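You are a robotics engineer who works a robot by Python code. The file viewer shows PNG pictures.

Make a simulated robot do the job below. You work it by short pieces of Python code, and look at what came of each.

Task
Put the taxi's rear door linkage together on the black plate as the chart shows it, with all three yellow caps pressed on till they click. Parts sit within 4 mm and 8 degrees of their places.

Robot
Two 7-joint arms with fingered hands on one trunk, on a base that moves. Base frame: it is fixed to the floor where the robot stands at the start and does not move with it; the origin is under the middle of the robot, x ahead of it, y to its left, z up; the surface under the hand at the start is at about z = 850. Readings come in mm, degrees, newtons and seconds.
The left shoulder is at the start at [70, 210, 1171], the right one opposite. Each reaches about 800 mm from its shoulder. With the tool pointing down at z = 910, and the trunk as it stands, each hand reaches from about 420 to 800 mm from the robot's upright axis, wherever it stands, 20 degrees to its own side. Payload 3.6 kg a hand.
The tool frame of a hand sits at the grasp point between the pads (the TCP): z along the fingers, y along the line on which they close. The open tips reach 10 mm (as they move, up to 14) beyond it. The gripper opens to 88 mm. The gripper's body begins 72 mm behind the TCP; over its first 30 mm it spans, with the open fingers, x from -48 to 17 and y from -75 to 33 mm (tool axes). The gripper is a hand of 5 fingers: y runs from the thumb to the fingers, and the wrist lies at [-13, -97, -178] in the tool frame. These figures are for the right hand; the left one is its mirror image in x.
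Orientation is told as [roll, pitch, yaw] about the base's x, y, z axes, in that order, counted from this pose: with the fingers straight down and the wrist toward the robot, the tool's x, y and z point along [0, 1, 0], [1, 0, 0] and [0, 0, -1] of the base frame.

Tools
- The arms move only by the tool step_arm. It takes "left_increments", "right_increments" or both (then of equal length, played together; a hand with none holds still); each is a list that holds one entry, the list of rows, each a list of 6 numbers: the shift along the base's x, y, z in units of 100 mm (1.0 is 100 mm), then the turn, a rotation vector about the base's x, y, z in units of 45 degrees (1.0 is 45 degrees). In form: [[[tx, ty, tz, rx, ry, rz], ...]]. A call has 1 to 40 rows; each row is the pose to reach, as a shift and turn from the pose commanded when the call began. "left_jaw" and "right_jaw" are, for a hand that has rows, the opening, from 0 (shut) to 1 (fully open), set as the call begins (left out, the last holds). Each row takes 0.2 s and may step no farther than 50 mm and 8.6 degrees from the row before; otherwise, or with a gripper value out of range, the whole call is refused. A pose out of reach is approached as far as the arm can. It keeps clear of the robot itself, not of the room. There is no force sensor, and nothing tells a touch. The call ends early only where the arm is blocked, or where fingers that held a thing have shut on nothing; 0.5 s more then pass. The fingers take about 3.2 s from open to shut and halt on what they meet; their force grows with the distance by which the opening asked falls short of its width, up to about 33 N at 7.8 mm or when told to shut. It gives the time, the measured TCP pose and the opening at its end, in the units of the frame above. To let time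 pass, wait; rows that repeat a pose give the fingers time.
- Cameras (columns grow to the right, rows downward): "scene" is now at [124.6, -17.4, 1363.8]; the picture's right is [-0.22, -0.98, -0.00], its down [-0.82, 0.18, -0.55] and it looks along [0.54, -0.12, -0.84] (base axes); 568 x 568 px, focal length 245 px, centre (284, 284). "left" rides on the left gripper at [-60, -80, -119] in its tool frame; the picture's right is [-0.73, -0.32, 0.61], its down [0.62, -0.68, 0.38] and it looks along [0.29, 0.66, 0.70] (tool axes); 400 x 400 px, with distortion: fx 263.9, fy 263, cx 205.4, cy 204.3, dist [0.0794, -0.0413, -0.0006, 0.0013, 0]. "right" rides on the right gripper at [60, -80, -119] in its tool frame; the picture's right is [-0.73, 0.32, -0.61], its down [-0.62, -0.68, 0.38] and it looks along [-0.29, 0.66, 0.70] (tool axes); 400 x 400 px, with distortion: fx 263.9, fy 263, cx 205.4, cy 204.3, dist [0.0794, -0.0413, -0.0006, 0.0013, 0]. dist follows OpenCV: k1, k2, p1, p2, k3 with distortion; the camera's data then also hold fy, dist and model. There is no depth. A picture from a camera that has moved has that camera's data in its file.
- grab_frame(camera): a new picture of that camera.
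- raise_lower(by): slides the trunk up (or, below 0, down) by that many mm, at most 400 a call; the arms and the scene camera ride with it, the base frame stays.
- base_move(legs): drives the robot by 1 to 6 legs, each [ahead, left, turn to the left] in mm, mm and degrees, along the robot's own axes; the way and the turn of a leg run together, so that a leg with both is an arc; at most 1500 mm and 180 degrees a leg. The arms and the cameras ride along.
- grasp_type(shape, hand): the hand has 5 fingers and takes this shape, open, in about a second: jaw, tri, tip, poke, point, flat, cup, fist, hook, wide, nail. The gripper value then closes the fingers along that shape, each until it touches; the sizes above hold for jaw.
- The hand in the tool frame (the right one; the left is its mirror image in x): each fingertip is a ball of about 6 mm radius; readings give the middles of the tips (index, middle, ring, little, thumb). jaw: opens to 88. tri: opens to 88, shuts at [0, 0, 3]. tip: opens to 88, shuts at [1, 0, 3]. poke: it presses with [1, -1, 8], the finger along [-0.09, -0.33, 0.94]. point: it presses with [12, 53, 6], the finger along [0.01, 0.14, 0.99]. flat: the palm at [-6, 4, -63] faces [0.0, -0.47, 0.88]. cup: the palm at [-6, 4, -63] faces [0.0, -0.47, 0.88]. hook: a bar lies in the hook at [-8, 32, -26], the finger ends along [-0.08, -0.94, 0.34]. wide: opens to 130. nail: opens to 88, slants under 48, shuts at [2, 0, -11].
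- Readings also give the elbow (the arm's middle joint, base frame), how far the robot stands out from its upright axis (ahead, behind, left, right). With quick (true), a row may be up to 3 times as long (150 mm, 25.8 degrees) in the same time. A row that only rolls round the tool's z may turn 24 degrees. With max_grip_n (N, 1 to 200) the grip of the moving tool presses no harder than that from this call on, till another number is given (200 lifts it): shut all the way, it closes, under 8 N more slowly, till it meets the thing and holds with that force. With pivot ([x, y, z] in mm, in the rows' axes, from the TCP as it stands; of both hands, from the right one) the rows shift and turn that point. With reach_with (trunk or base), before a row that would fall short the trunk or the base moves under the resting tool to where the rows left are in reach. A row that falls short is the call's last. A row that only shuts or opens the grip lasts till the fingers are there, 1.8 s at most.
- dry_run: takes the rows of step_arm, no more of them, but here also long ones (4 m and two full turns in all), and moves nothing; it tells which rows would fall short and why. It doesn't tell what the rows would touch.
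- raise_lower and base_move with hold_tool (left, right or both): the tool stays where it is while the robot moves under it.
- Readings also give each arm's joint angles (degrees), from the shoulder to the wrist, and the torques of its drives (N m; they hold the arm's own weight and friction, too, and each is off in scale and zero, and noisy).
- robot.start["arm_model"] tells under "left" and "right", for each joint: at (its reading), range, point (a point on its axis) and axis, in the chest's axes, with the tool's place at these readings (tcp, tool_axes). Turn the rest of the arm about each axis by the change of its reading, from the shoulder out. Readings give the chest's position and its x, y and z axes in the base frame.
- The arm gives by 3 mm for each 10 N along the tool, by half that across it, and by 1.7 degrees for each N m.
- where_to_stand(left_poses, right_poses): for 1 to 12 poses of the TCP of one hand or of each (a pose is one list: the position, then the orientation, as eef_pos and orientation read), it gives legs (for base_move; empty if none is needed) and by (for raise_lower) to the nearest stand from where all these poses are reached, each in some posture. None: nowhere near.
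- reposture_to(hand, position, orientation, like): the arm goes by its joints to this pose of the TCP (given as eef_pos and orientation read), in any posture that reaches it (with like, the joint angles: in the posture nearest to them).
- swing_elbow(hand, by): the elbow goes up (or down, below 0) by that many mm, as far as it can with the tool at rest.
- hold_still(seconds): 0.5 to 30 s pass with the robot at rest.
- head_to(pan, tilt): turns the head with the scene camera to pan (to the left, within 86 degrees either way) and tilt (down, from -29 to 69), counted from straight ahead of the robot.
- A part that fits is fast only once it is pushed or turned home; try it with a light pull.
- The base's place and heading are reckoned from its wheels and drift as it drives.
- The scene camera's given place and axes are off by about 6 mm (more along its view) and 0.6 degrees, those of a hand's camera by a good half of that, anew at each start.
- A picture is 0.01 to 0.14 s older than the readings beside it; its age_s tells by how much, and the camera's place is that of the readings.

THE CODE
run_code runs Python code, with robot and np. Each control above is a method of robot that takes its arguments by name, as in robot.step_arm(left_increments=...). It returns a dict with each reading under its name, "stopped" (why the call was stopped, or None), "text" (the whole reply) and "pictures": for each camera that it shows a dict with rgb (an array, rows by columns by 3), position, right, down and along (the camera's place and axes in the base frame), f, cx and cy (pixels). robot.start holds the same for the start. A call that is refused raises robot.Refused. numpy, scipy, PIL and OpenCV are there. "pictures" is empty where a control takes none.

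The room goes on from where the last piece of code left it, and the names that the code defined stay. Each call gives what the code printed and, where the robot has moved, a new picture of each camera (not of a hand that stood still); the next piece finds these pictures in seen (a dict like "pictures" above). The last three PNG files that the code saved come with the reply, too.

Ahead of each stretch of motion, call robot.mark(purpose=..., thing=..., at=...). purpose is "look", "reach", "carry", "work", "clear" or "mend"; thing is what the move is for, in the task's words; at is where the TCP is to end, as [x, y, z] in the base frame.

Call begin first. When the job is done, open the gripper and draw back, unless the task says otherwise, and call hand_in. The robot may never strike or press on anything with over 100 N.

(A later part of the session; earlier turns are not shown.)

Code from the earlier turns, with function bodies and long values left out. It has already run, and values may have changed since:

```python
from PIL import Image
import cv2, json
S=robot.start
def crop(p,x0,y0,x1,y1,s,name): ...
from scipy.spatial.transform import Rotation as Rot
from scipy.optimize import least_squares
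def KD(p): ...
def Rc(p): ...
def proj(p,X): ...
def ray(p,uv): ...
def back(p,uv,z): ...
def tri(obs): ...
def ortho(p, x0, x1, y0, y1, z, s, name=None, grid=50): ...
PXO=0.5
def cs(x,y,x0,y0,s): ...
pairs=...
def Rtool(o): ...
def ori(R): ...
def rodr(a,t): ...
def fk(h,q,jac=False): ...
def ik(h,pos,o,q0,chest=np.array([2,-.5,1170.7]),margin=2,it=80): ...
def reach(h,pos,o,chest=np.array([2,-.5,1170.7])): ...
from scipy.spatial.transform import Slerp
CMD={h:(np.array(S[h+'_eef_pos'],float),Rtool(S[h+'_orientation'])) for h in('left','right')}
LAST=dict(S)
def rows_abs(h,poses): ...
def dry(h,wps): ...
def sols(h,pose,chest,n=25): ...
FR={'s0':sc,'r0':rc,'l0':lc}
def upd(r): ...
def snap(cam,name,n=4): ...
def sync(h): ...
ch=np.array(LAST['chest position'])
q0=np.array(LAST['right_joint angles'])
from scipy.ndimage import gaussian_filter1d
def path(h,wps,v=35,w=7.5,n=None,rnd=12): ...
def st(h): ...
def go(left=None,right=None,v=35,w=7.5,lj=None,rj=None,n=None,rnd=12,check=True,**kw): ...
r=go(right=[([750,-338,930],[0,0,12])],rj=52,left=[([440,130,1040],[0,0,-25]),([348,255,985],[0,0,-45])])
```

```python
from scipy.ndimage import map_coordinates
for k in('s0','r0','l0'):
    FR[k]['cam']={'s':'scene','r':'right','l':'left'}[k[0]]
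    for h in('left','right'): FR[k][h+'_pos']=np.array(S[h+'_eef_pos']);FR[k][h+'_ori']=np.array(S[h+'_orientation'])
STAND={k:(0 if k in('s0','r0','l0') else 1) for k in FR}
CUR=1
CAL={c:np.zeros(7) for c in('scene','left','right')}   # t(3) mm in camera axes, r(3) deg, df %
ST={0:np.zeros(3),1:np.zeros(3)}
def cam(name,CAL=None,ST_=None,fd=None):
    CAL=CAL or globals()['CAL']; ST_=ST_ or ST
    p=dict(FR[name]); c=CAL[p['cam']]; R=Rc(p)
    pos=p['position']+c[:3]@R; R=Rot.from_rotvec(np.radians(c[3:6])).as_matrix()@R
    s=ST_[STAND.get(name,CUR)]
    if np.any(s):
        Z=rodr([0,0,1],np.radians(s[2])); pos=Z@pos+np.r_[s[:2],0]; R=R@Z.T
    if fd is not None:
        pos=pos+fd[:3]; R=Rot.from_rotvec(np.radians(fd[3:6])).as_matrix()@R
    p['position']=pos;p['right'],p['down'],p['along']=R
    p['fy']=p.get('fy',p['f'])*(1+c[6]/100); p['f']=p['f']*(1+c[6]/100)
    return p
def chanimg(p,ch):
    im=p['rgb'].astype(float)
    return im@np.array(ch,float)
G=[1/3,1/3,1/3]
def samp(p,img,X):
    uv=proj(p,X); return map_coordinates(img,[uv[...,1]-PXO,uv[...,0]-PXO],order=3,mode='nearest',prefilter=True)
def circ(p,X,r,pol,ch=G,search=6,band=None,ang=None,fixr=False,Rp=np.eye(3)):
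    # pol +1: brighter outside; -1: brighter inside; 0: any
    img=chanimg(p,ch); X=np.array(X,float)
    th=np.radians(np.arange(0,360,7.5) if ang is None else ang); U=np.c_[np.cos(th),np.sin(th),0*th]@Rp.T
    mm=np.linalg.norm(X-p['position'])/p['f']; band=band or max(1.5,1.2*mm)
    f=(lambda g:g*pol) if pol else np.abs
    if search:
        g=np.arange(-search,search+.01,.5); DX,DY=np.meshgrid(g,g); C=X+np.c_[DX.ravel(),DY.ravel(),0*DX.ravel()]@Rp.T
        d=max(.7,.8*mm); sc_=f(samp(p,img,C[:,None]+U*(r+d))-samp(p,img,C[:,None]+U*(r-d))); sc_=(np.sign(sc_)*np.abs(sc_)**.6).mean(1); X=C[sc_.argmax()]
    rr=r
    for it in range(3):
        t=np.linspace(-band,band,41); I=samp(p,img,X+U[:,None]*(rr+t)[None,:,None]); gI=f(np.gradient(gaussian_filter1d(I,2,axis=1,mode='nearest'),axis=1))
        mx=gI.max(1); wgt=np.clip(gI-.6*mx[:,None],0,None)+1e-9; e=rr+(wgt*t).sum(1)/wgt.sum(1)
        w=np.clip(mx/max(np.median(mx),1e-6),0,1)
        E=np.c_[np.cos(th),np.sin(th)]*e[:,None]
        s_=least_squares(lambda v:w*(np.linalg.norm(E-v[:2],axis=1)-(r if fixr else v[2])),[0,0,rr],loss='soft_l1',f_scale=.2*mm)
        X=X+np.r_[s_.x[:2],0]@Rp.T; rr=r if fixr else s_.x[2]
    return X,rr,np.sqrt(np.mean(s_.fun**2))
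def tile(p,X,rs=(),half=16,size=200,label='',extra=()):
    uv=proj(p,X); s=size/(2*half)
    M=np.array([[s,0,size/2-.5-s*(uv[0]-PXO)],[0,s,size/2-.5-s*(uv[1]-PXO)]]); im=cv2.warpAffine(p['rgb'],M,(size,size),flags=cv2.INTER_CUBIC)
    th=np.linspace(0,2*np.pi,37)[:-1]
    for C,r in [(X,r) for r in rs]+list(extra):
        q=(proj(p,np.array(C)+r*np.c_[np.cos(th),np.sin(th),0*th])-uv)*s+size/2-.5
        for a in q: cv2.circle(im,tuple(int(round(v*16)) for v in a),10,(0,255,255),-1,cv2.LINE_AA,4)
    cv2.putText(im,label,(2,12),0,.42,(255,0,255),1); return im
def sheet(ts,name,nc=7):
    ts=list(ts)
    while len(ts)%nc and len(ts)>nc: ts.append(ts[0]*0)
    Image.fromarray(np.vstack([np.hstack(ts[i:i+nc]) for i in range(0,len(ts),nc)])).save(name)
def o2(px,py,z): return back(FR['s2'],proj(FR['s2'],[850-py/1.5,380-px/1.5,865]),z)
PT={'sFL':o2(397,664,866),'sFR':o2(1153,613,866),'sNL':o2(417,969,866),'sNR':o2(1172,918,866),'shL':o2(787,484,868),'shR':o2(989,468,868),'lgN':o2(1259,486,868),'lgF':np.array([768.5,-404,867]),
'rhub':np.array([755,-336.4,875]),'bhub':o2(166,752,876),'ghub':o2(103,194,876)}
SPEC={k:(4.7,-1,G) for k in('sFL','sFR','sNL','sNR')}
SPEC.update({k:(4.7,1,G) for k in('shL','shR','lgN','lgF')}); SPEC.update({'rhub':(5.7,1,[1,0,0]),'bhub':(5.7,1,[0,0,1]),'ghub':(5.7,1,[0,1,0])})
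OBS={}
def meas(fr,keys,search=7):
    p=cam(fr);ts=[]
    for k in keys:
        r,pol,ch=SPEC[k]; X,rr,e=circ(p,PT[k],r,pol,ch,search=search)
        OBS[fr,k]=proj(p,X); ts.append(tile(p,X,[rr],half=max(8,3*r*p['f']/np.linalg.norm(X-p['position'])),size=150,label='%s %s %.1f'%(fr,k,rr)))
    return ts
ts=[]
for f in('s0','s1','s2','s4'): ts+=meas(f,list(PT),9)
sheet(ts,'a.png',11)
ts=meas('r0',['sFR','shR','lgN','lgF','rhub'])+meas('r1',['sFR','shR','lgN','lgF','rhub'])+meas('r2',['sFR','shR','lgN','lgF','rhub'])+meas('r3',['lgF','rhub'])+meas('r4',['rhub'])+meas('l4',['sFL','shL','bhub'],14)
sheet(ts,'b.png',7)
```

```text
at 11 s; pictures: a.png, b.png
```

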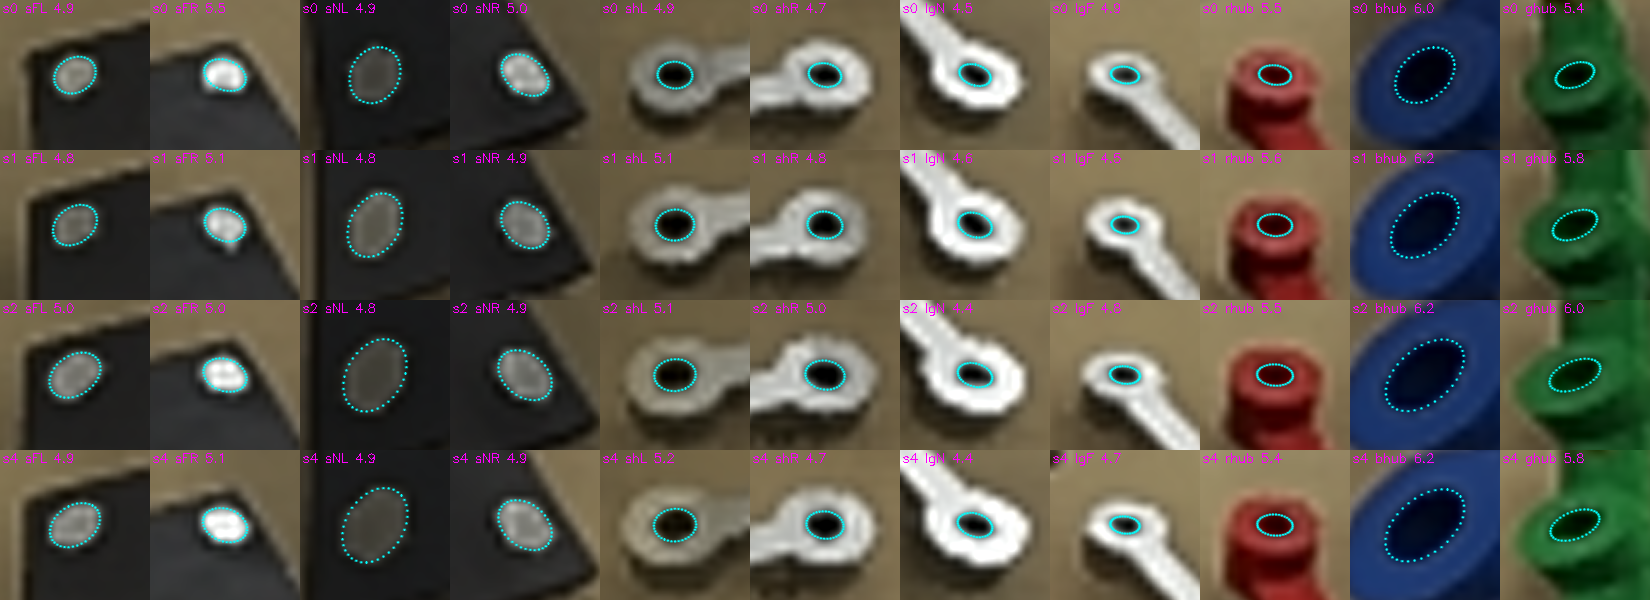

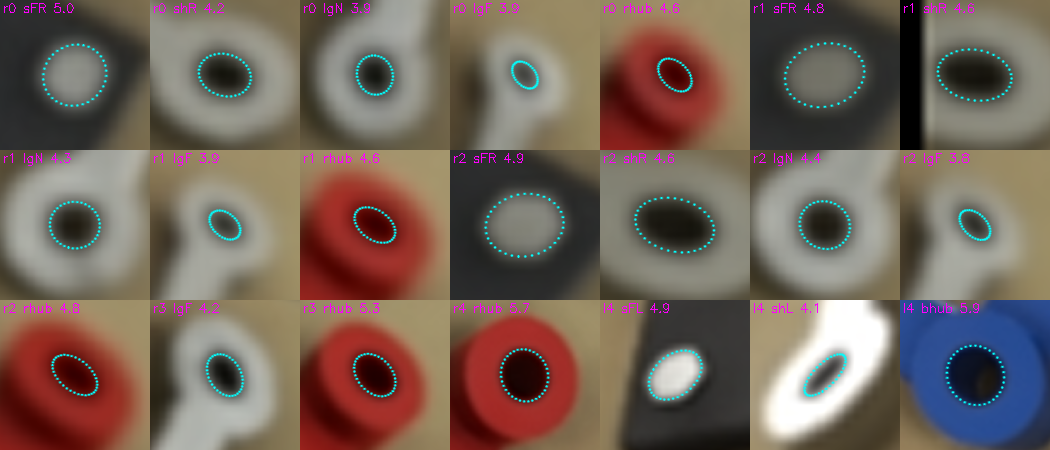

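```python
SAMEZ=[['sFL','sFR','sNL','sNR'],['shL','shR','lgN','lgF'],['rhub','bhub','ghub']]
TIPOBS=[]  # (frame, hand, tool point, uv, sigma)
FD={}
SIG={}
def toolpose(fr,h): return FR[fr][h+'_pos'],Rtool(FR[fr][h+'_ori'])
def BA(verbose=True):
    frs=sorted({f for f,k in OBS}); cnt={}
    for f,k in OBS: cnt[k]=cnt.get(k,0)+1
    keys=[k for k in PT if k in cnt]; cams=list(CAL); sts=[s for s in ST if s!=CUR]
    by={f:[k for k in keys if (f,k) in OBS] for f in frs}
    P0=np.array([PT[k] for k in keys])
    x0=np.r_[np.concatenate([CAL[c] for c in cams]),np.concatenate([ST[s] for s in sts]),P0.ravel(),np.concatenate([FD.get(f,np.zeros(6)) for f in frs])]
    def un(x):
        i=0;C={c:x[7*j:7*j+7] for j,c in enumerate(cams)};i=21
        S_={s:x[i+3*j:i+3*j+3] for j,s in enumerate(sts)};S_[CUR]=np.zeros(3);i+=3*len(sts)
        Pn=dict(zip(keys,x[i:i+3*len(keys)].reshape(-1,3)));i+=3*len(keys)
        return C,S_,Pn,dict(zip(frs,x[i:].reshape(-1,6)))
    def res(x,rep=False):
        C,S_,Pn,F=un(x);o=[]
        for f in frs:
            p=cam(f,C,S_,F[f]); e=proj(p,[Pn[k] for k in by[f]])-np.array([OBS[f,k] for k in by[f]])
            if rep: print(f,np.round(F[f],2).tolist(),{k:np.round(v,1).tolist() for k,v in zip(by[f],e) if np.abs(v).max()>.45})
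            o.append((e/np.array([SIG.get((f,k),SIG.get(k,.2)) for k in by[f]])[:,None]).ravel()); o.append(F[f]/[.25,.25,.25,.06,.06,.06])
        for f,h,tp,uv,sg in TIPOBS:
            t,R=toolpose(f,h); p=cam(f,C,{s:np.zeros(3) for s in S_}); e=proj(p,t+R@tp)-uv; o.append(e/sg)
            if rep: print('tip',f,h,e)
        for c in cams: o.append(C[c]/(np.array([4,4,7,.5,.5,.5,.7]) if c=='scene' else np.array([2.2,2.2,3.5,.3,.3,.3,.5])))
        for s in sts:o.append(S_[s]/[6,6,.6])
        for g in SAMEZ:
            z=np.array([Pn[k][2] for k in g if k in Pn])
            if len(z):o.append((z-z.mean())/.15)
        o.append(((np.array([Pn[k] for k in keys])-P0)/50).ravel())
        return np.concatenate(o)
    s=least_squares(res,x0,loss='soft_l1',f_scale=2,max_nfev=25)
    C,S_,Pn,F=un(s.x); sd=un(np.sqrt(np.diag(np.linalg.inv(s.jac.T@s.jac))))
    CAL.update(C);ST.update(S_);PT.update(Pn);FD.update(F)
    if verbose: res(s.x,True)
    print('cost',s.cost,len(s.fun),len(s.x))
    for c in cams: print(c,np.round(C[c],2).tolist(),np.round(sd[0][c],2).tolist())
    print({k:np.round(v,2).tolist() for k,v in ST.items()})
    for k in keys: print(k,Pn[k],sd[2][k])
BA()
TIPS={'r4':('right',[[7.1,32.3,3.6],[-6.9,32.2,2.7],[-.4,-33,3]]),'r3':('right',[[6.3,49.7,2.4],[-7.3,50,3.1],[-.3,-49.9,.9]]),'l4':('left',[[-4.2,49.7,1.5],[9.1,49.8,3.5],[22.6,50,-.3],[.8,-50.2,.9]]),'s4':('right',[[7.1,32.3,3.6],[-.4,-33,3]]),'s3':('right',[[6.3,49.7,2.4],[-.3,-49.9,.9]])}
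def ball(fr,h,tp,r=6,half=20,size=240):
    p=cam(fr);t,R=toolpose(fr,h);X=t+R@tp; im=tile(p,X,half=half,size=size,label=fr)
    im=(255*(im/255.)**.7).astype(np.uint8)
    d=X-p['position'];d/=np.linalg.norm(d);a=np.cross(d,[0,0,1]);a/=np.linalg.norm(a);b=np.cross(d,a);th=np.linspace(0,6.28,30)
    q=(proj(p,X+r*(np.outer(np.cos(th),a)+np.outer(np.sin(th),b)))-proj(p,X))*size/2/half+size/2-.5
    for u in q: cv2.circle(im,tuple(int(round(v*16)) for v in u),10,(255,0,0),-1,cv2.LINE_AA,4)
    return im
sheet([ball(f,h,np.array(tp),half=20 if f[0]!='s' else 10) for f,(h,L) in TIPS.items() for tp in L],'a.png',5)
```

```text
l4 [0.02, -0.01, 0.01, -0.0, 0.01, 0.0] {}
r0 [0.06, -0.09, 0.04, 0.0, -0.07, 0.01] {}
r1 [-0.09, 0.24, 0.05, -0.02, 0.1, -0.08] {}
r2 [-0.01, -0.23, -0.1, 0.08, -0.04, 0.07] {}
r3 [0.02, 0.23, -0.01, -0.07, 0.05, 0.0] {}
r4 [0.0, -0.13, 0.03, 0.02, -0.02, 0.01] {}
s0 [-0.06, 0.09, 0.02, 0.02, 0.01, 0.01] {}
s1 [-0.01, 0.01, 0.09, -0.02, 0.01, 0.0] {}
s2 [0.12, -0.04, -0.14, 0.01, -0.01, 0.0] {}
s4 [-0.04, -0.06, 0.01, 0.0, -0.01, -0.01] {}
cost 21.12006951878517 258 117
scene [0.23, -0.37, 19.74, 0.31, -0.16, 0.32, -0.06] [2.06, 1.85, 3.38, 0.12, 0.15, 0.13, 0.46]
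left [-1.07, -0.79, 1.29, -0.07, 0.14, 0.06, 0.09] [1.76, 1.8, 2.59, 0.2, 0.25, 0.22, 0.47]
right [-0.26, -0.06, -2.03, 0.19, 0.25, 0.38, 0.04] [1.78, 1.8, 2.79, 0.14, 0.12, 0.16, 0.39]
{0: [0.76, 1.04, -0.03], 1: [0.0, 0.0, 0.0]}
sFL [406.  104.  862.2] [1.9 1.6 2.5]
sFR [ 440.9 -383.5  862.2] [2.3 1.9 2.5]
sNL [209.9  90.4 862.2] [1.9 1.8 2.5]
sNR [ 244.2 -397.5  862.2] [2.3 2.  2.5]
shL [ 523.  -147.1  861.3] [2.1 1.6 2.6]
shR [ 534.2 -277.5  861.3] [2.2 1.8 2.6]
lgN [ 523.6 -452.6  861.3] [2.4 2.1 2.6]
lgF [ 770.1 -404.   861.3] [2.7 2.2 2.6]
rhub [ 758.5 -335.2  866.7] [2.5 2.  2.7]
bhub [346.4 247.5 866.7] [2.  1.8 2.7]
ghub [697.3 285.9 866.7] [2.5 2.  2.7]
at 11 s; pictures: a.png
```

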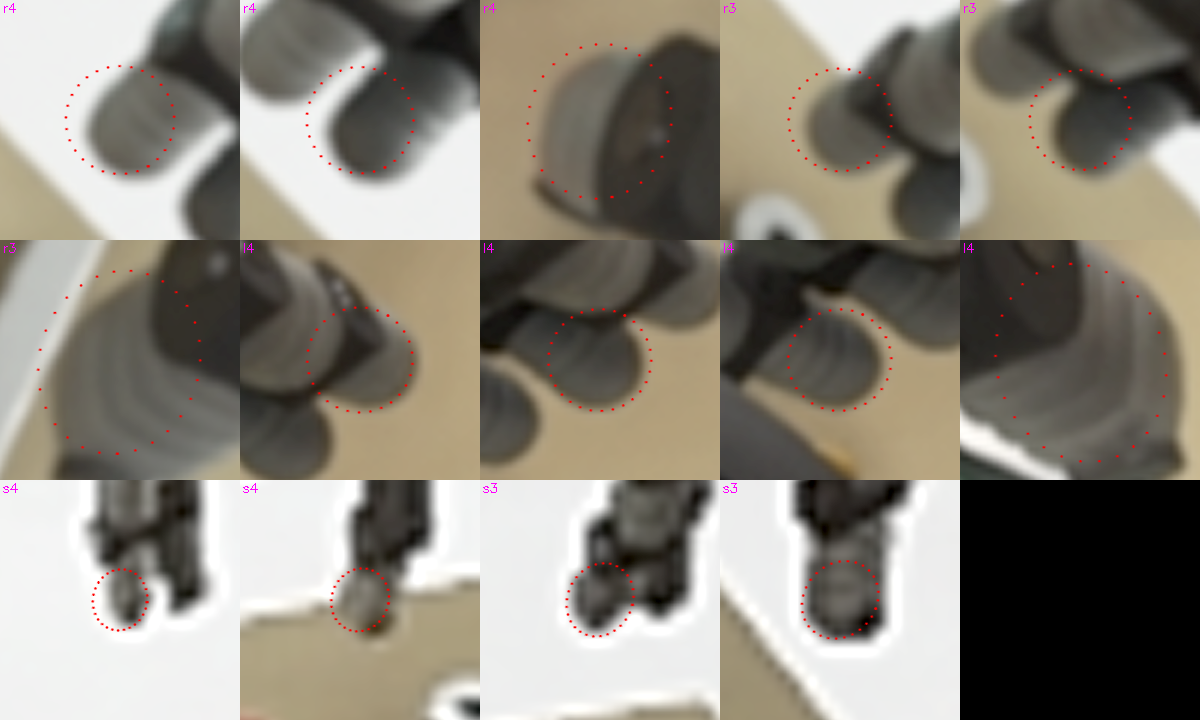

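```python
off={('r4',0):(2.2,2.5),('r4',1):(2.8,2.5),('r3',0):(2,1.5),('r3',1):(3,2.2),('l4',0):(2.5,1),('l4',1):(-.5,.2),('l4',2):(-.7,.2),('s4',0):(.6,.3),('s4',1):(.4,.3),('s3',0):(-.3,.3),('s3',1):(.2,.3)}
for (f,i),o in off.items():
    h,L=TIPS[f];t,R=toolpose(f,h);tp=np.array(L[i]); TIPOBS.append((f,h,tp,proj(cam(f),t+R@tp)+o,.5 if f[0]=='s' else 1.5))
PT['tc']=np.array([840.,-500,850]);SIG['tc']=.5
OBS['r4','tc']=np.array([883,953])/3;OBS['r0','tc']=pairs['tablecorner'][1];OBS['s0','tc']=pairs['tablecorner'][0];OBS['r2','tc']=proj(FR['r2'],[850-46/3,-200-899/3,865])
PT['foot']=np.array([790.,-240,852]);SIG['foot']=.5
OBS['r4','foot']=np.array([272,440])/3;OBS['r3','foot']=np.array([386,312])/3;OBS['r0','foot']=cs(520,122,0,80,4)
BA(False)
def camf(f): return cam(f,fd=FD.get(f))
def zoom(p,X,half,size,circles=(),lines=(),gamma=.8,label=''):
    uv=proj(p,X); s=size/(2*half)
    q=dict(p);q['rgb']=(255*(p['rgb']/255.)**gamma).astype(np.uint8)
    im=tile(q,X,half=half,size=size,extra=circles,label=label)
    for a,b in lines:
        for u in (proj(p,np.linspace(a,b,25))-uv)*s+size/2-.5: cv2.circle(im,tuple(int(round(v*16)) for v in u),10,(255,255,0),-1,cv2.LINE_AA,4)
    return im
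Z=np.array([0,0,1.])
p=camf('r4'); print(circ(p,PT['rhub'],14,-1,[1,-1,0],search=0)); H=PT['rhub']
a=zoom(p,H-8*Z,40,600,[(H,14),(H-16*Z,14),(H-10*Z,14)])
p=camf('l4'); print(circ(p,PT['bhub'],14,-1,[-.5,0,1],search=0)); H=PT['bhub']
b=zoom(p,H-8*Z,40,600,[(H,14),(H-16*Z,14),(H-10*Z,14)])
X=back(p,np.array([897,365])/3,861); print(X)
c=zoom(p,X+15*Z,22,600,[(X,5),(X+17*Z,5),(X+30*Z,4)])
sheet([a,b,c],'a.png')
ortho(camf('r4'),640,800,-380,-290,856,6,'b.png',10)
```

```text
cost 26.463931039047694 300 123
scene [0.15, -0.15, 18.5, 0.25, -0.07, 0.35, 0.08] [1.61, 1.26, 2.63, 0.11, 0.13, 0.08, 0.45]
left [-1.22, -1.09, 0.65, -0.09, 0.14, 0.15, 0.04] [1.05, 0.87, 2.19, 0.19, 0.24, 0.2, 0.46]
right [-1.7, -0.99, -2.58, 0.1, 0.25, 0.4, -0.06] [0.64, 0.59, 2.26, 0.11, 0.11, 0.12, 0.36]
{0: [0.62, 0.7, -0.02], 1: [0.0, 0.0, 0.0]}
sFL [405.1 104.4 864.2] [1.4 0.8 1.4]
sFR [ 440.4 -381.5  864.2] [1.5 1.  1.4]
sNL [209.5  90.5 864.2] [1.4 1.1 1.4]
sNR [ 244.4 -395.7  864.2] [1.5 1.3 1.4]
shL [ 521.9 -145.9  863.4] [1.5 0.8 1.5]
shR [ 533.2 -275.8  863.4] [1.5 0.9 1.4]
lgN [ 522.8 -450.1  863.4] [1.6 1.  1.4]
lgF [ 768.4 -401.3  863.4] [1.8 0.9 1.5]
rhub [ 756.7 -332.9  868.9] [1.7 0.8 1.5]
bhub [345.4 247.4 868.9] [1.4 0.9 1.5]
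ghub [695.6 286.2 868.9] [1.9 1.3 1.5]
tc [ 846.6 -499.   850.7] [2.4 1.6 2. ]
foot [ 794.1 -229.8  853. ] [2.7 1.2 3. ]
(array([ 756.5, -332.7,  868.9]), np.float64(14.111962590697988), np.float64(0.13292249704299847))
(array([345.4, 247.3, 868.9]), np.float64(14.125952592229437), np.float64(0.16141049647759412))
[380.6  67.9 861. ]
at 11 s; pictures: a.png, b.png
```

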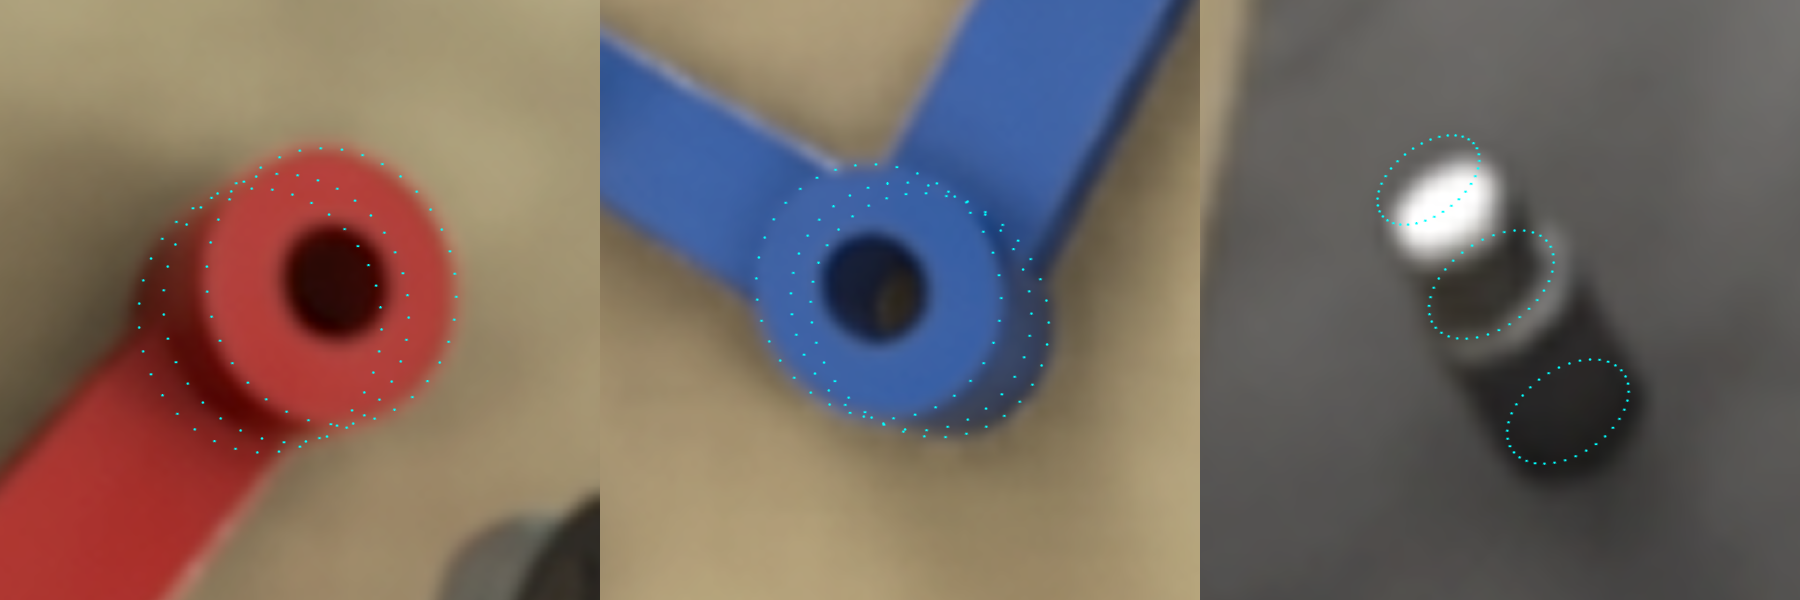

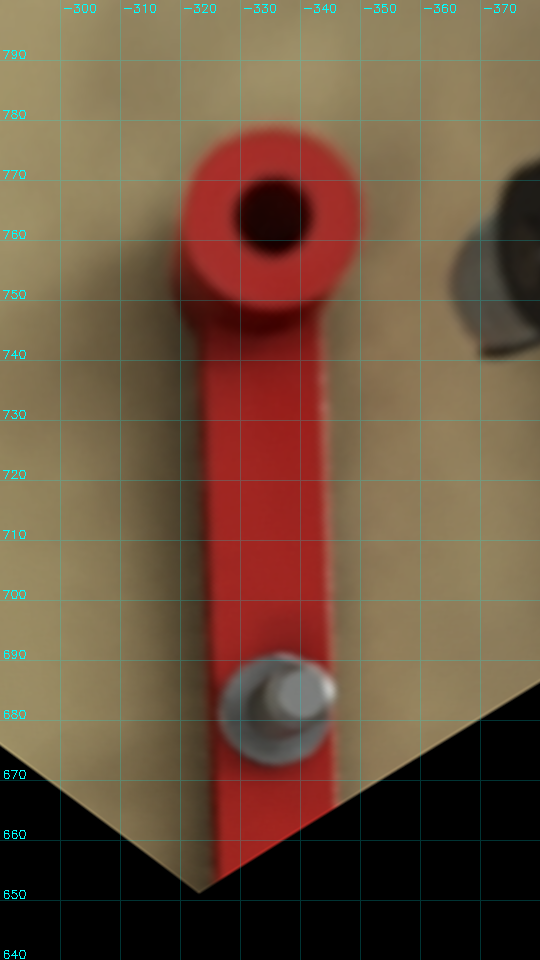

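```python
robot.mark(purpose='reach',thing='red lever',at=[756.6,-332.8,868])
r=go(right=[([756.6,-332.8,895],[0,4,12]),([756.6,-332.8,867.6],[0,4,12])],rj=42,v=18)
print(LAST['right_fingertips'],LAST['right_joint torques'])
snap('right','r5')
p=cam('r5'); ts=meas('r5',['rhub']);print(circ(p,PT['rhub'],14,-1,[1,-1,0],search=3))
sheet([zoom(p,PT['rhub'],70,900,[(PT['rhub'],14),(PT['rhub']-10*Z,14),(PT['rhub']-16*Z,14)])],'a.png')
```

```text
right pos [756.6, -333.2, 866.9] ori [0.0, 4.1, 12.1] w 40.4 | cmd [ 756.6 -332.8  867.6] [ 0.  4. 12.] t 12.6
[[7.9, 26.8, 3.1], [-6.6, 27.0, 3.1], [-21.1, -5.9, -46.2], [-30.2, -7.8, -52.1], [-0.5, -27.2, 2.6]] [18.53, 0.6, 5.93, -0.01, -0.06, 0.4, 0.1]
(array([ 757.1, -332.6,  868.9]), np.float64(14.308223079996061), np.float64(0.12622913170062675))
at 13 s; pictures: scene, right, a.png
```

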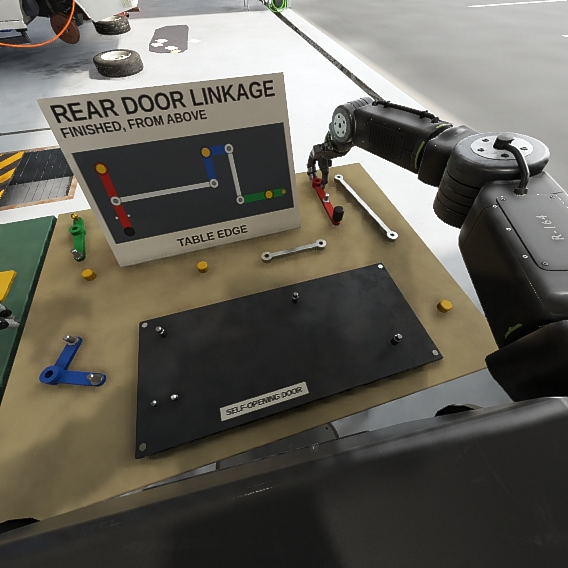

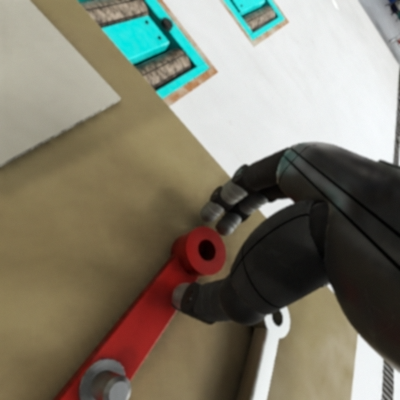

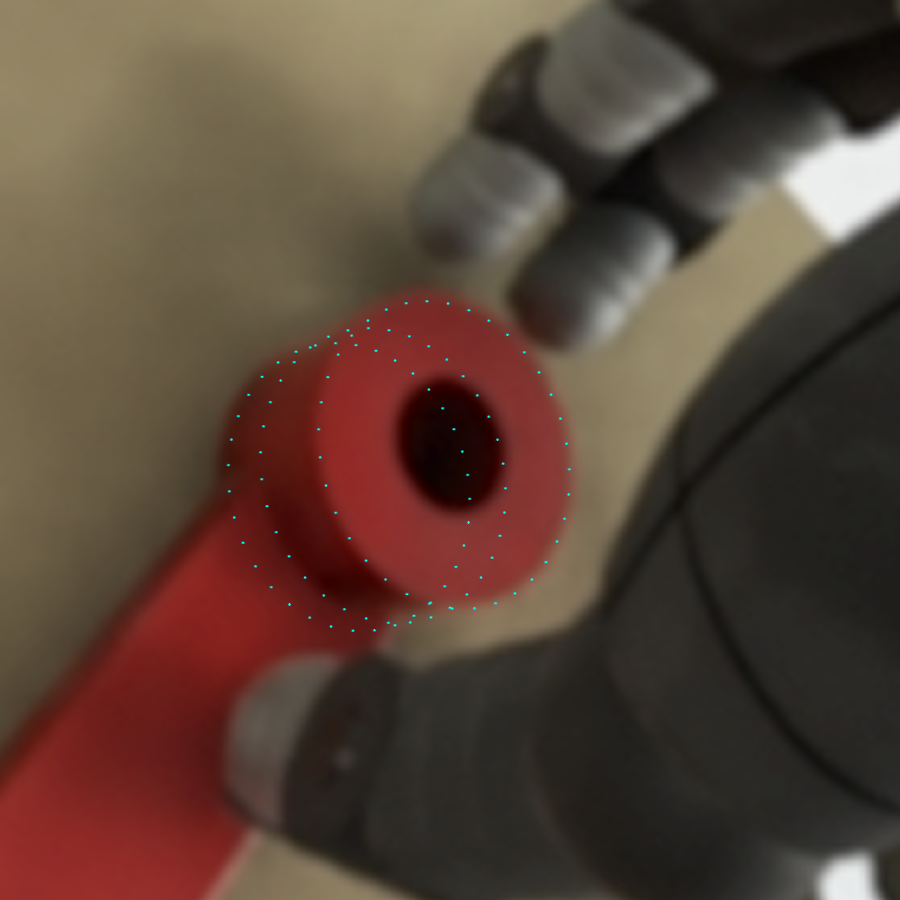

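```python
def grip(h,wd,n=1,**kw):
    r=upd(robot.step_arm(**{h+'_increments':[[[0.]*6]*n],h+'_jaw':wd/88},**kw)); st(h); print(LAST[h+'_fingertips'],LAST[h+'_joint torques']); return r
grip('right',0,max_grip_n=25)
snap('right','r6')
p=cam('r6');print(circ(p,PT['rhub'],5.8,1,[1,0,0],search=3))
sheet([zoom(p,PT['rhub'],70,900,[(PT['rhub'],14),(PT['rhub']-10*Z,14),(PT['rhub']-16*Z,14)])],'a.png')
```

```text
right pos [755.0, -333.1, 867.8] ori [0.0, 3.9, 11.9] w 15.9 | cmd [ 756.6 -332.8  867.6] [ 0.  4. 12.] t 14.4
[[8.5, 17.2, 3.2], [-9.2, 13.8, 3.1], [-20.3, -6.1, -51.1], [-29.3, -6.7, -56.8], [-0.2, -15.4, 2.4]] [19.53, -0.27, 5.97, 0.07, -0.02, 0.27, 0.11]
(array([ 758. , -330.8,  868.9]), np.float64(6.109014598340146), np.float64(0.03761933565372817))
at 14 s; pictures: scene, right, a.png
```

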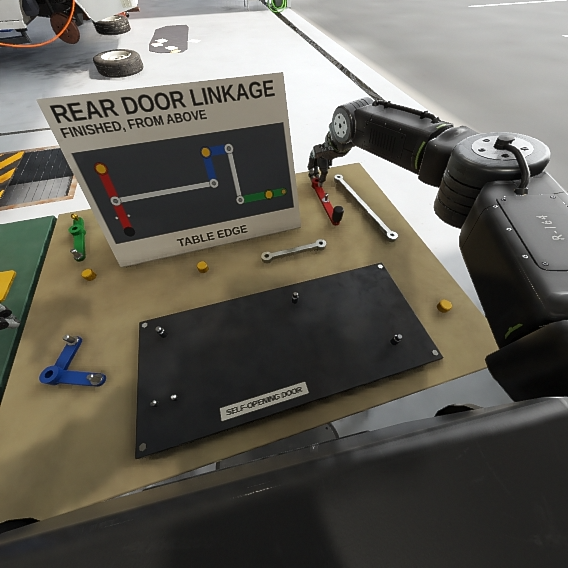

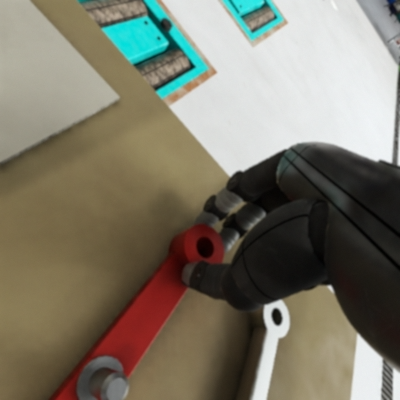

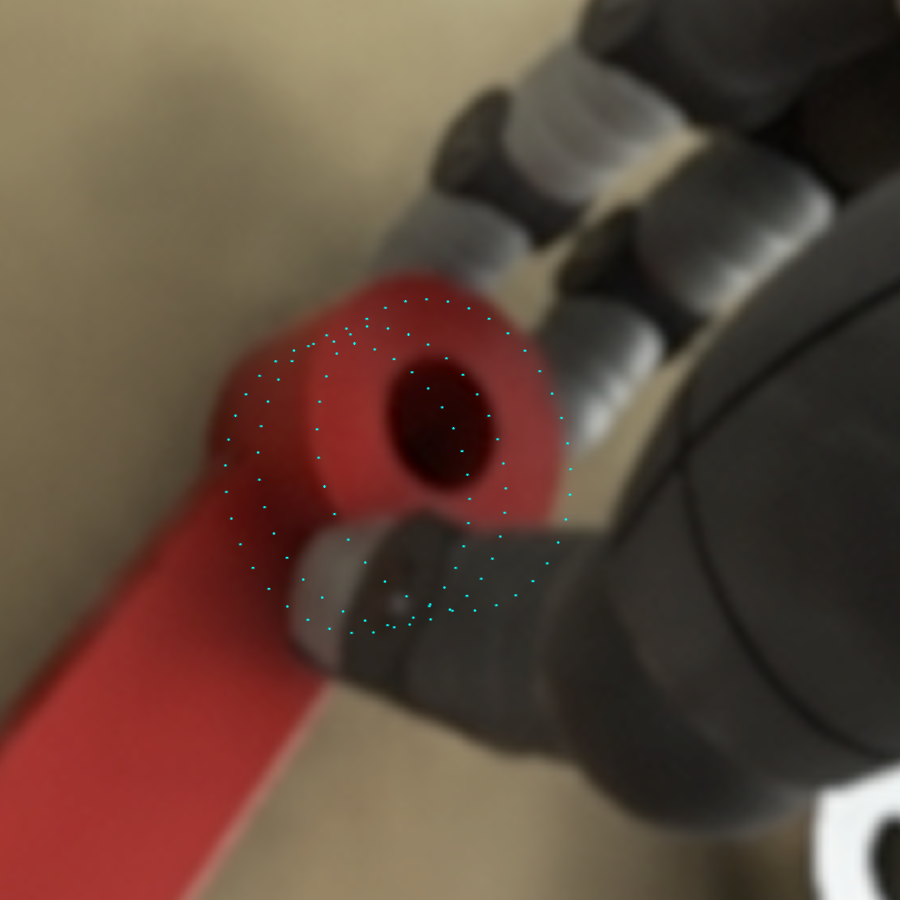

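```python
robot.mark(purpose='carry',thing='red lever',at=[380,68,880])
r=go(right=[([756,-332.8,890],[0,4,12]),([735,-338,925],[0,4,12])],v=18)
print(LAST['right_fingertips'],LAST['right_joint torques'])
snap('right','r7');snap('scene','s7')
crop(FR['r7'],0,130,300,400,3,'a.png');crop(FR['s7'],280,110,400,240,7,'b.png')
```

```text
right pos [735.3, -339.3, 924.3] ori [0.1, 3.7, 12.0] w 15.5 | cmd [ 735. -338.  925.] [ 0.  4. 12.] t 16.3
[[7.5, 15.9, 2.9], [-9.2, 13.8, 3.1], [-20.7, -3.7, -54.6], [-31.2, -5.4, -59.2], [-0.2, -15.4, 2.4]] [18.9, -1.38, 8.22, -0.34, -0.01, 0.3, 0.12]
at 16 s; pictures: scene, right, a.png, b.png
```

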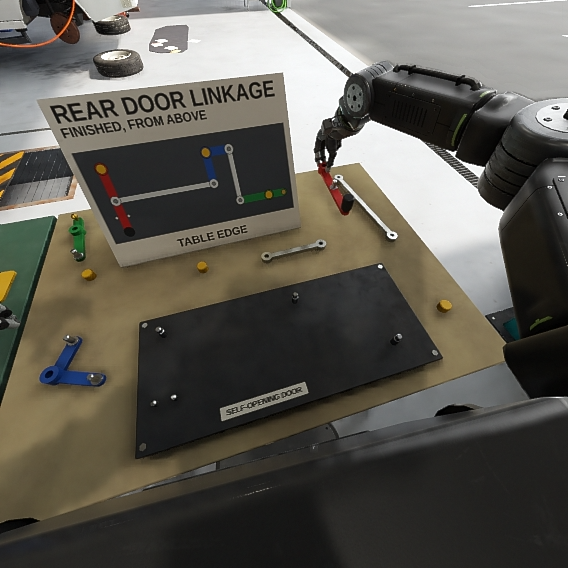

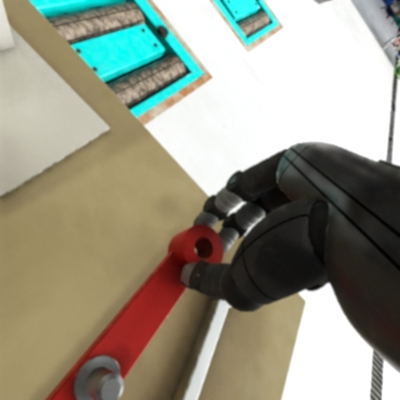

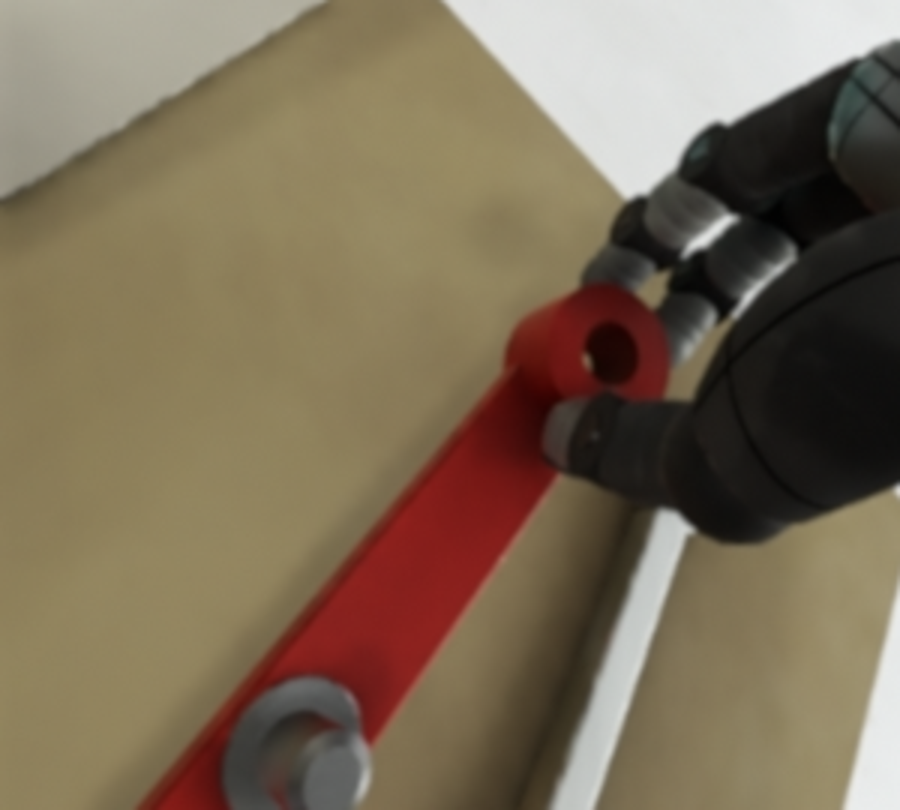

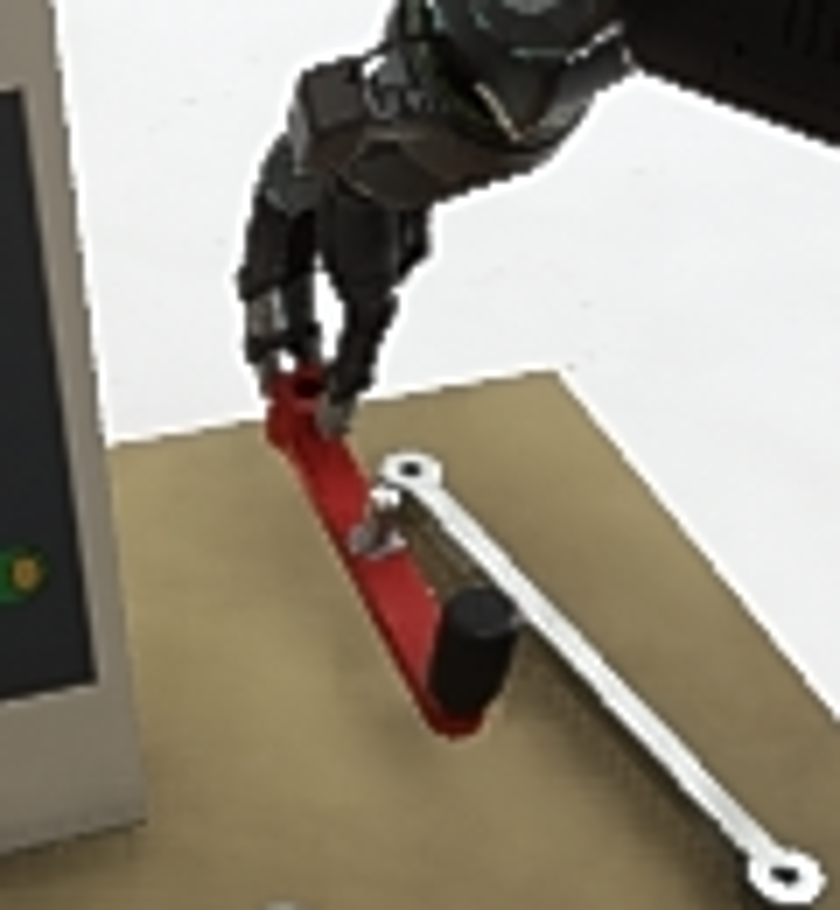

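```python
PT['rpin']=tri([(cam('r4'),np.array([235,1079])/3),(cam('r3'),np.array([403,611])/3),(cam('r5'),np.array([118,391.5]))])[0]
PT['rcol']=tri([(cam('r4'),np.array([209,1079])/3),(cam('r3'),np.array([387,628])/3)])[0]
PT['knob']=tri([(cam('r3'),np.array([221,766])/3),(cam('s0'),pairs['knob'][0]),(cam('r0'),pairs['knob'][1])])[0]
print(PT['rpin'],PT['rcol'],PT['knob'])
SPEC['rpin']=(3.2,-1,G);SPEC['rcol']=(9,1,[1,-1,0]);SPEC['knob']=(12,0,G)
ts=[]
for f in('r3','r4','r5','r6','s4','s2'):
    p=cam(f); h=30 if f in('r5','r6','r4') else 15 if f=='r3' else 9
    ts.append(zoom(p,(PT['rpin']+PT['rcol'])/2,h,300,[(PT['rpin'],3.2),(PT['rcol'],9)],label=f))
for f in('r3','r2','r0','s4'):
    p=cam(f); ts.append(zoom(p,PT['knob'],30 if f=='r3' else 15,300,[(PT['knob'],12)],label=f))
sheet(ts,'a.png',5)
```

```text
[ 681.2 -335.5  876.3] [ 681.3 -335.7  860.9] [ 599.8 -337.3  894.5]
at 16 s; pictures: a.png
```

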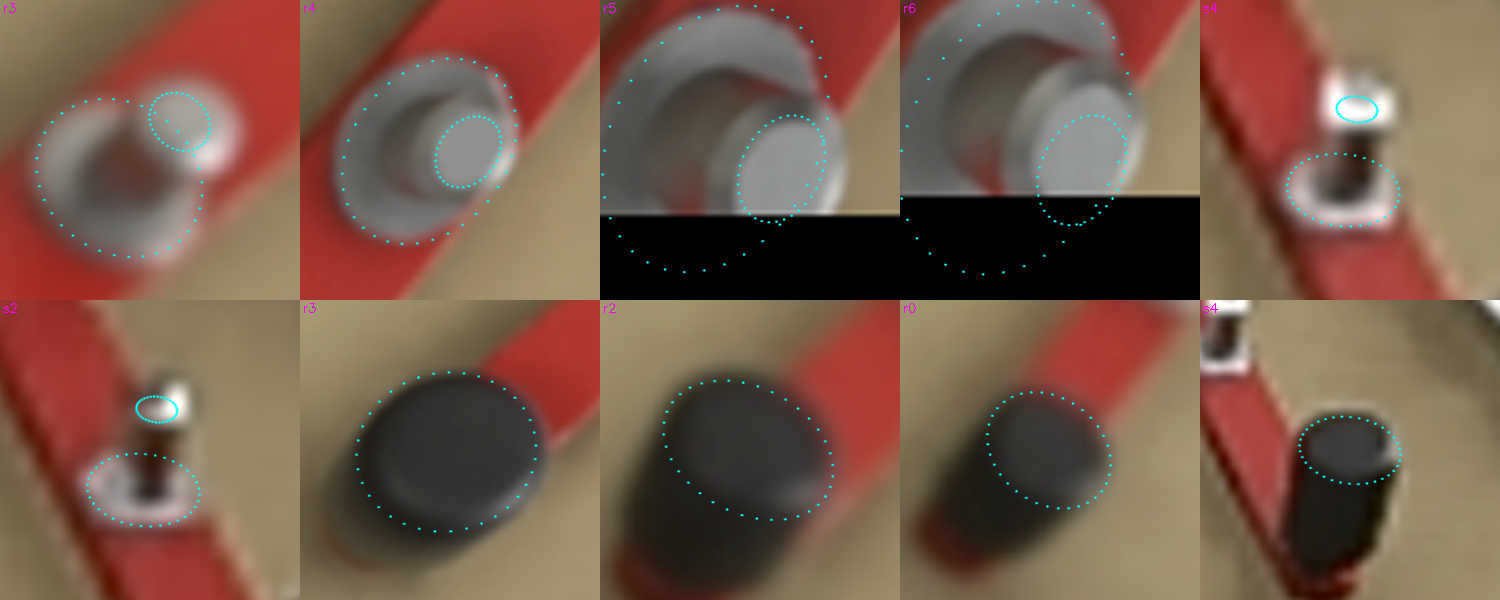

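```python
for f in('r4','r5'):
    X,rr,e=circ(cam(f),PT['rpin'],3.3,0,search=1,band=.8,ang=None if f=='r4' else np.arange(-130,130,8)); print(f,X,rr,e); OBS[f,'rpin']=proj(cam(f),X)
OBS['r3','rpin']=np.array([403,611])/3; SIG['rpin']=.5
BA(False)
# lever frame: origin hub top, +x from pin to hub
RED={'hub':np.zeros(3),'pin':np.array([-np.linalg.norm((PT['rhub']-PT['rpin'])[:2]),0,PT['rpin'][2]-PT['rhub'][2]]),'knob':np.array([-157,0,25.6])}
RED['col']=RED['pin']*[1,1,0]+[0,0,-8]; print(RED)
def fitpose(obs,x0,prior=(3,3,1.5,3,6,6)):
    def res(x):
        R=Rot.from_euler('xyz',x[3:],degrees=True).as_matrix()
        return np.r_[np.concatenate([(proj(p,x[:3]+R@m)-uv)/s for p,m,uv,s in obs]),(x-x0)/prior]
    s=least_squares(res,x0); print('res',s.fun); print('sd',np.sqrt(np.diag(np.linalg.inv(s.jac.T@s.jac)))); return s.x
p=cam('r7');q=cam('s7');t,R=toolpose('r7','right')
X,rr,e=circ(p,back(p,cs(610,353,0,130,3),t[2]+1),6,1,[1,-1,0],search=2);print(X,rr,e)
Xp,rr,e=circ(p,back(p,cs(332,776,0,130,3),t[2]+5),3.3,0,search=1,band=.8);print(Xp,rr,e)
x=fitpose([(p,RED['hub'],proj(p,X),.3),(p,RED['pin'],proj(p,Xp),.5),(q,RED['knob'],cs(480,612,280,110,7),.4),(q,RED['pin'],cs(386,494,280,110,7),.4),(q,RED['hub'],cs(308,387,280,110,7),.4)],np.r_[X,0,0,2])
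print(x)
def redover(p,x,half,size,c=(-30,0,0)):
    R=Rot.from_euler('xyz',x[3:],degrees=True).as_matrix();W=lambda m:x[:3]+R@np.array(m,float)
    return zoom(p,W(c),half,size,[(W([0,0,0]),14),(W([0,0,0]),6),(W([0,0,-16]),14),(W(RED['pin']),3.3),(W(RED['col']),9),(W(RED['knob']),12)],[(W([-12,s,-10]),W([-157,s,-10])) for s in(-10,10)])
sheet([redover(p,x,110,800,(-40,0,0)),redover(q,x,35,800,(-80,0,0))],'a.png')
```

```text
r4 [ 681.4 -335.3  876.3] 3.4459888489533967 0.0718655702426148
r5 [ 680.8 -336.2  876.3] 3.546140069158407 0.07293447074361488
cost 29.903918644886446 317 132
scene [0.39, -0.26, 18.77, 0.24, -0.04, 0.35, 0.08] [1.56, 1.24, 2.58, 0.11, 0.13, 0.08, 0.45]
left [-1.24, -1.08, 0.97, -0.1, 0.15, 0.16, 0.05] [1.05, 0.87, 2.14, 0.18, 0.24, 0.2, 0.46]
right [-1.63, -0.77, -1.93, 0.05, 0.27, 0.37, -0.1] [0.6, 0.54, 2.12, 0.1, 0.1, 0.12, 0.34]
{0: [0.58, 0.63, -0.02], 1: [0.0, 0.0, 0.0]}
sFL [405.3 104.3 864.1] [1.4 0.8 1.3]
sFR [ 440.7 -381.4  864.1] [1.4 0.9 1.3]
sNL [209.7  90.4 864.1] [1.3 1.  1.3]
sNR [ 244.8 -395.6  864.1] [1.4 1.3 1.3]
shL [ 522.2 -145.9  863.4] [1.4 0.8 1.4]
shR [ 533.5 -275.7  863.4] [1.4 0.8 1.4]
lgN [ 523.  -450.   863.4] [1.5 1.  1.4]
lgF [ 768.7 -401.2  863.4] [1.7 0.8 1.4]
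rhub [ 757.  -332.8  869. ] [1.6 0.7 1.4]
bhub [345.6 247.2 869. ] [1.4 0.9 1.5]
ghub [695.8 286.3 869. ] [1.8 1.3 1.5]
tc [ 846.8 -498.7  850.6] [2.3 1.5 2. ]
foot [ 793.9 -230.   853.6] [2.7 1.2 3. ]
rpin [ 681.  -335.1  878.7] [1.5 0.8 1.6]
{'hub': array([0., 0., 0.]), 'pin': array([-76.1,   0. ,   9.7]), 'knob': array([-157. ,    0. ,   25.6]), 'col': array([-76.1,   0. ,  -8. ])}
[ 736.6 -337.   925.3] 6.206930509847834 0.22398626110769523
[ 660.4 -340.8  929.3] 3.5302513388811367 0.08495487699520216
res [ 0.4  0.1 -0.3 -0.2  1.2 -0.2 -1.   0.1 -0.5  0.8 -0.1  0.   0.2 -0.4 -0.3 -0. ]
sd [0.2 0.2 0.4 2.9 0.3 0.4]
[ 736.4 -337.   925.6   -1.1   -2.1    2. ]
at 16 s; pictures: a.png
```

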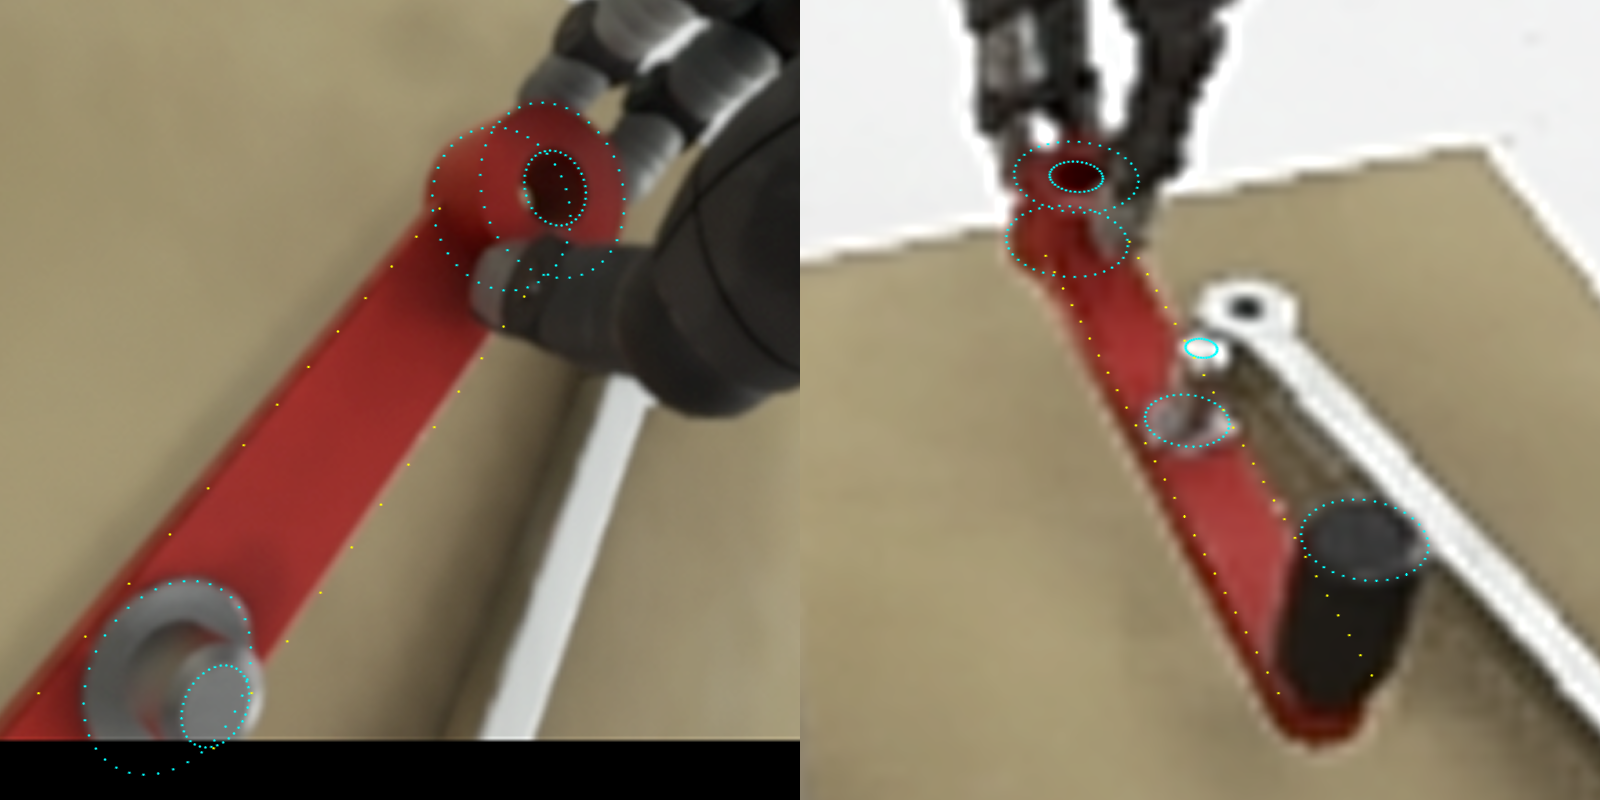

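```python
PT['rpost']=tri([(camf('l4'),np.array([873,322])/3),(camf('s2'),proj(FR['s2'],[850-686/1.5,380-436/1.5,865]))])[0];print(PT['rpost'])
PANG=np.degrees(np.arctan2(*(PT['sFR']+PT['sNR']-PT['sFL']-PT['sNL'])[:2]*[1,-1]));print('plate angle',PANG)
robot.mark(purpose='carry',thing='red lever',at=[380,68,880])
r=go(right=[([520,-330,945],[0,5,13]),([400,-40,945],[0,6,14]),([378,45,940],[0,6,14])],v=30,rnd=30)
print(LAST['right_fingertips'],LAST['right_joint angles'],LAST['chest position'])
snap('right','r8');snap('scene','s8');snap('left','l8')
crop(FR['r8'],0,130,300,400,3,'a.png');crop(FR['l8'],220,0,400,180,5,'b.png')
```

```text
[379.5  68.8 887.3]
plate angle 4.1437888421919915
STOPPED stopped in row 6 (right hand): the held thing left the tool; the commanded pose is now the measured one
right pos [617.1, -332.2, 937.0] ori [0.0, 4.4, 12.6] w 0.0 | cmd [378.  45. 940.] [ 0.  6. 14.] t 17.9
[[6.0, 3.5, 3.5], [-7.5, 2.8, 2.4], [-22.0, -5.2, -46.7], [-31.1, -7.1, -53.8], [0.0, -0.8, 0.8]] [105.1, 54.8, -108.4, 98.1, 79.3, -55.0, 35.6] [37.4, -88.1, 1110.5]
at 18 s; pictures: scene, right, a.png, b.png
```

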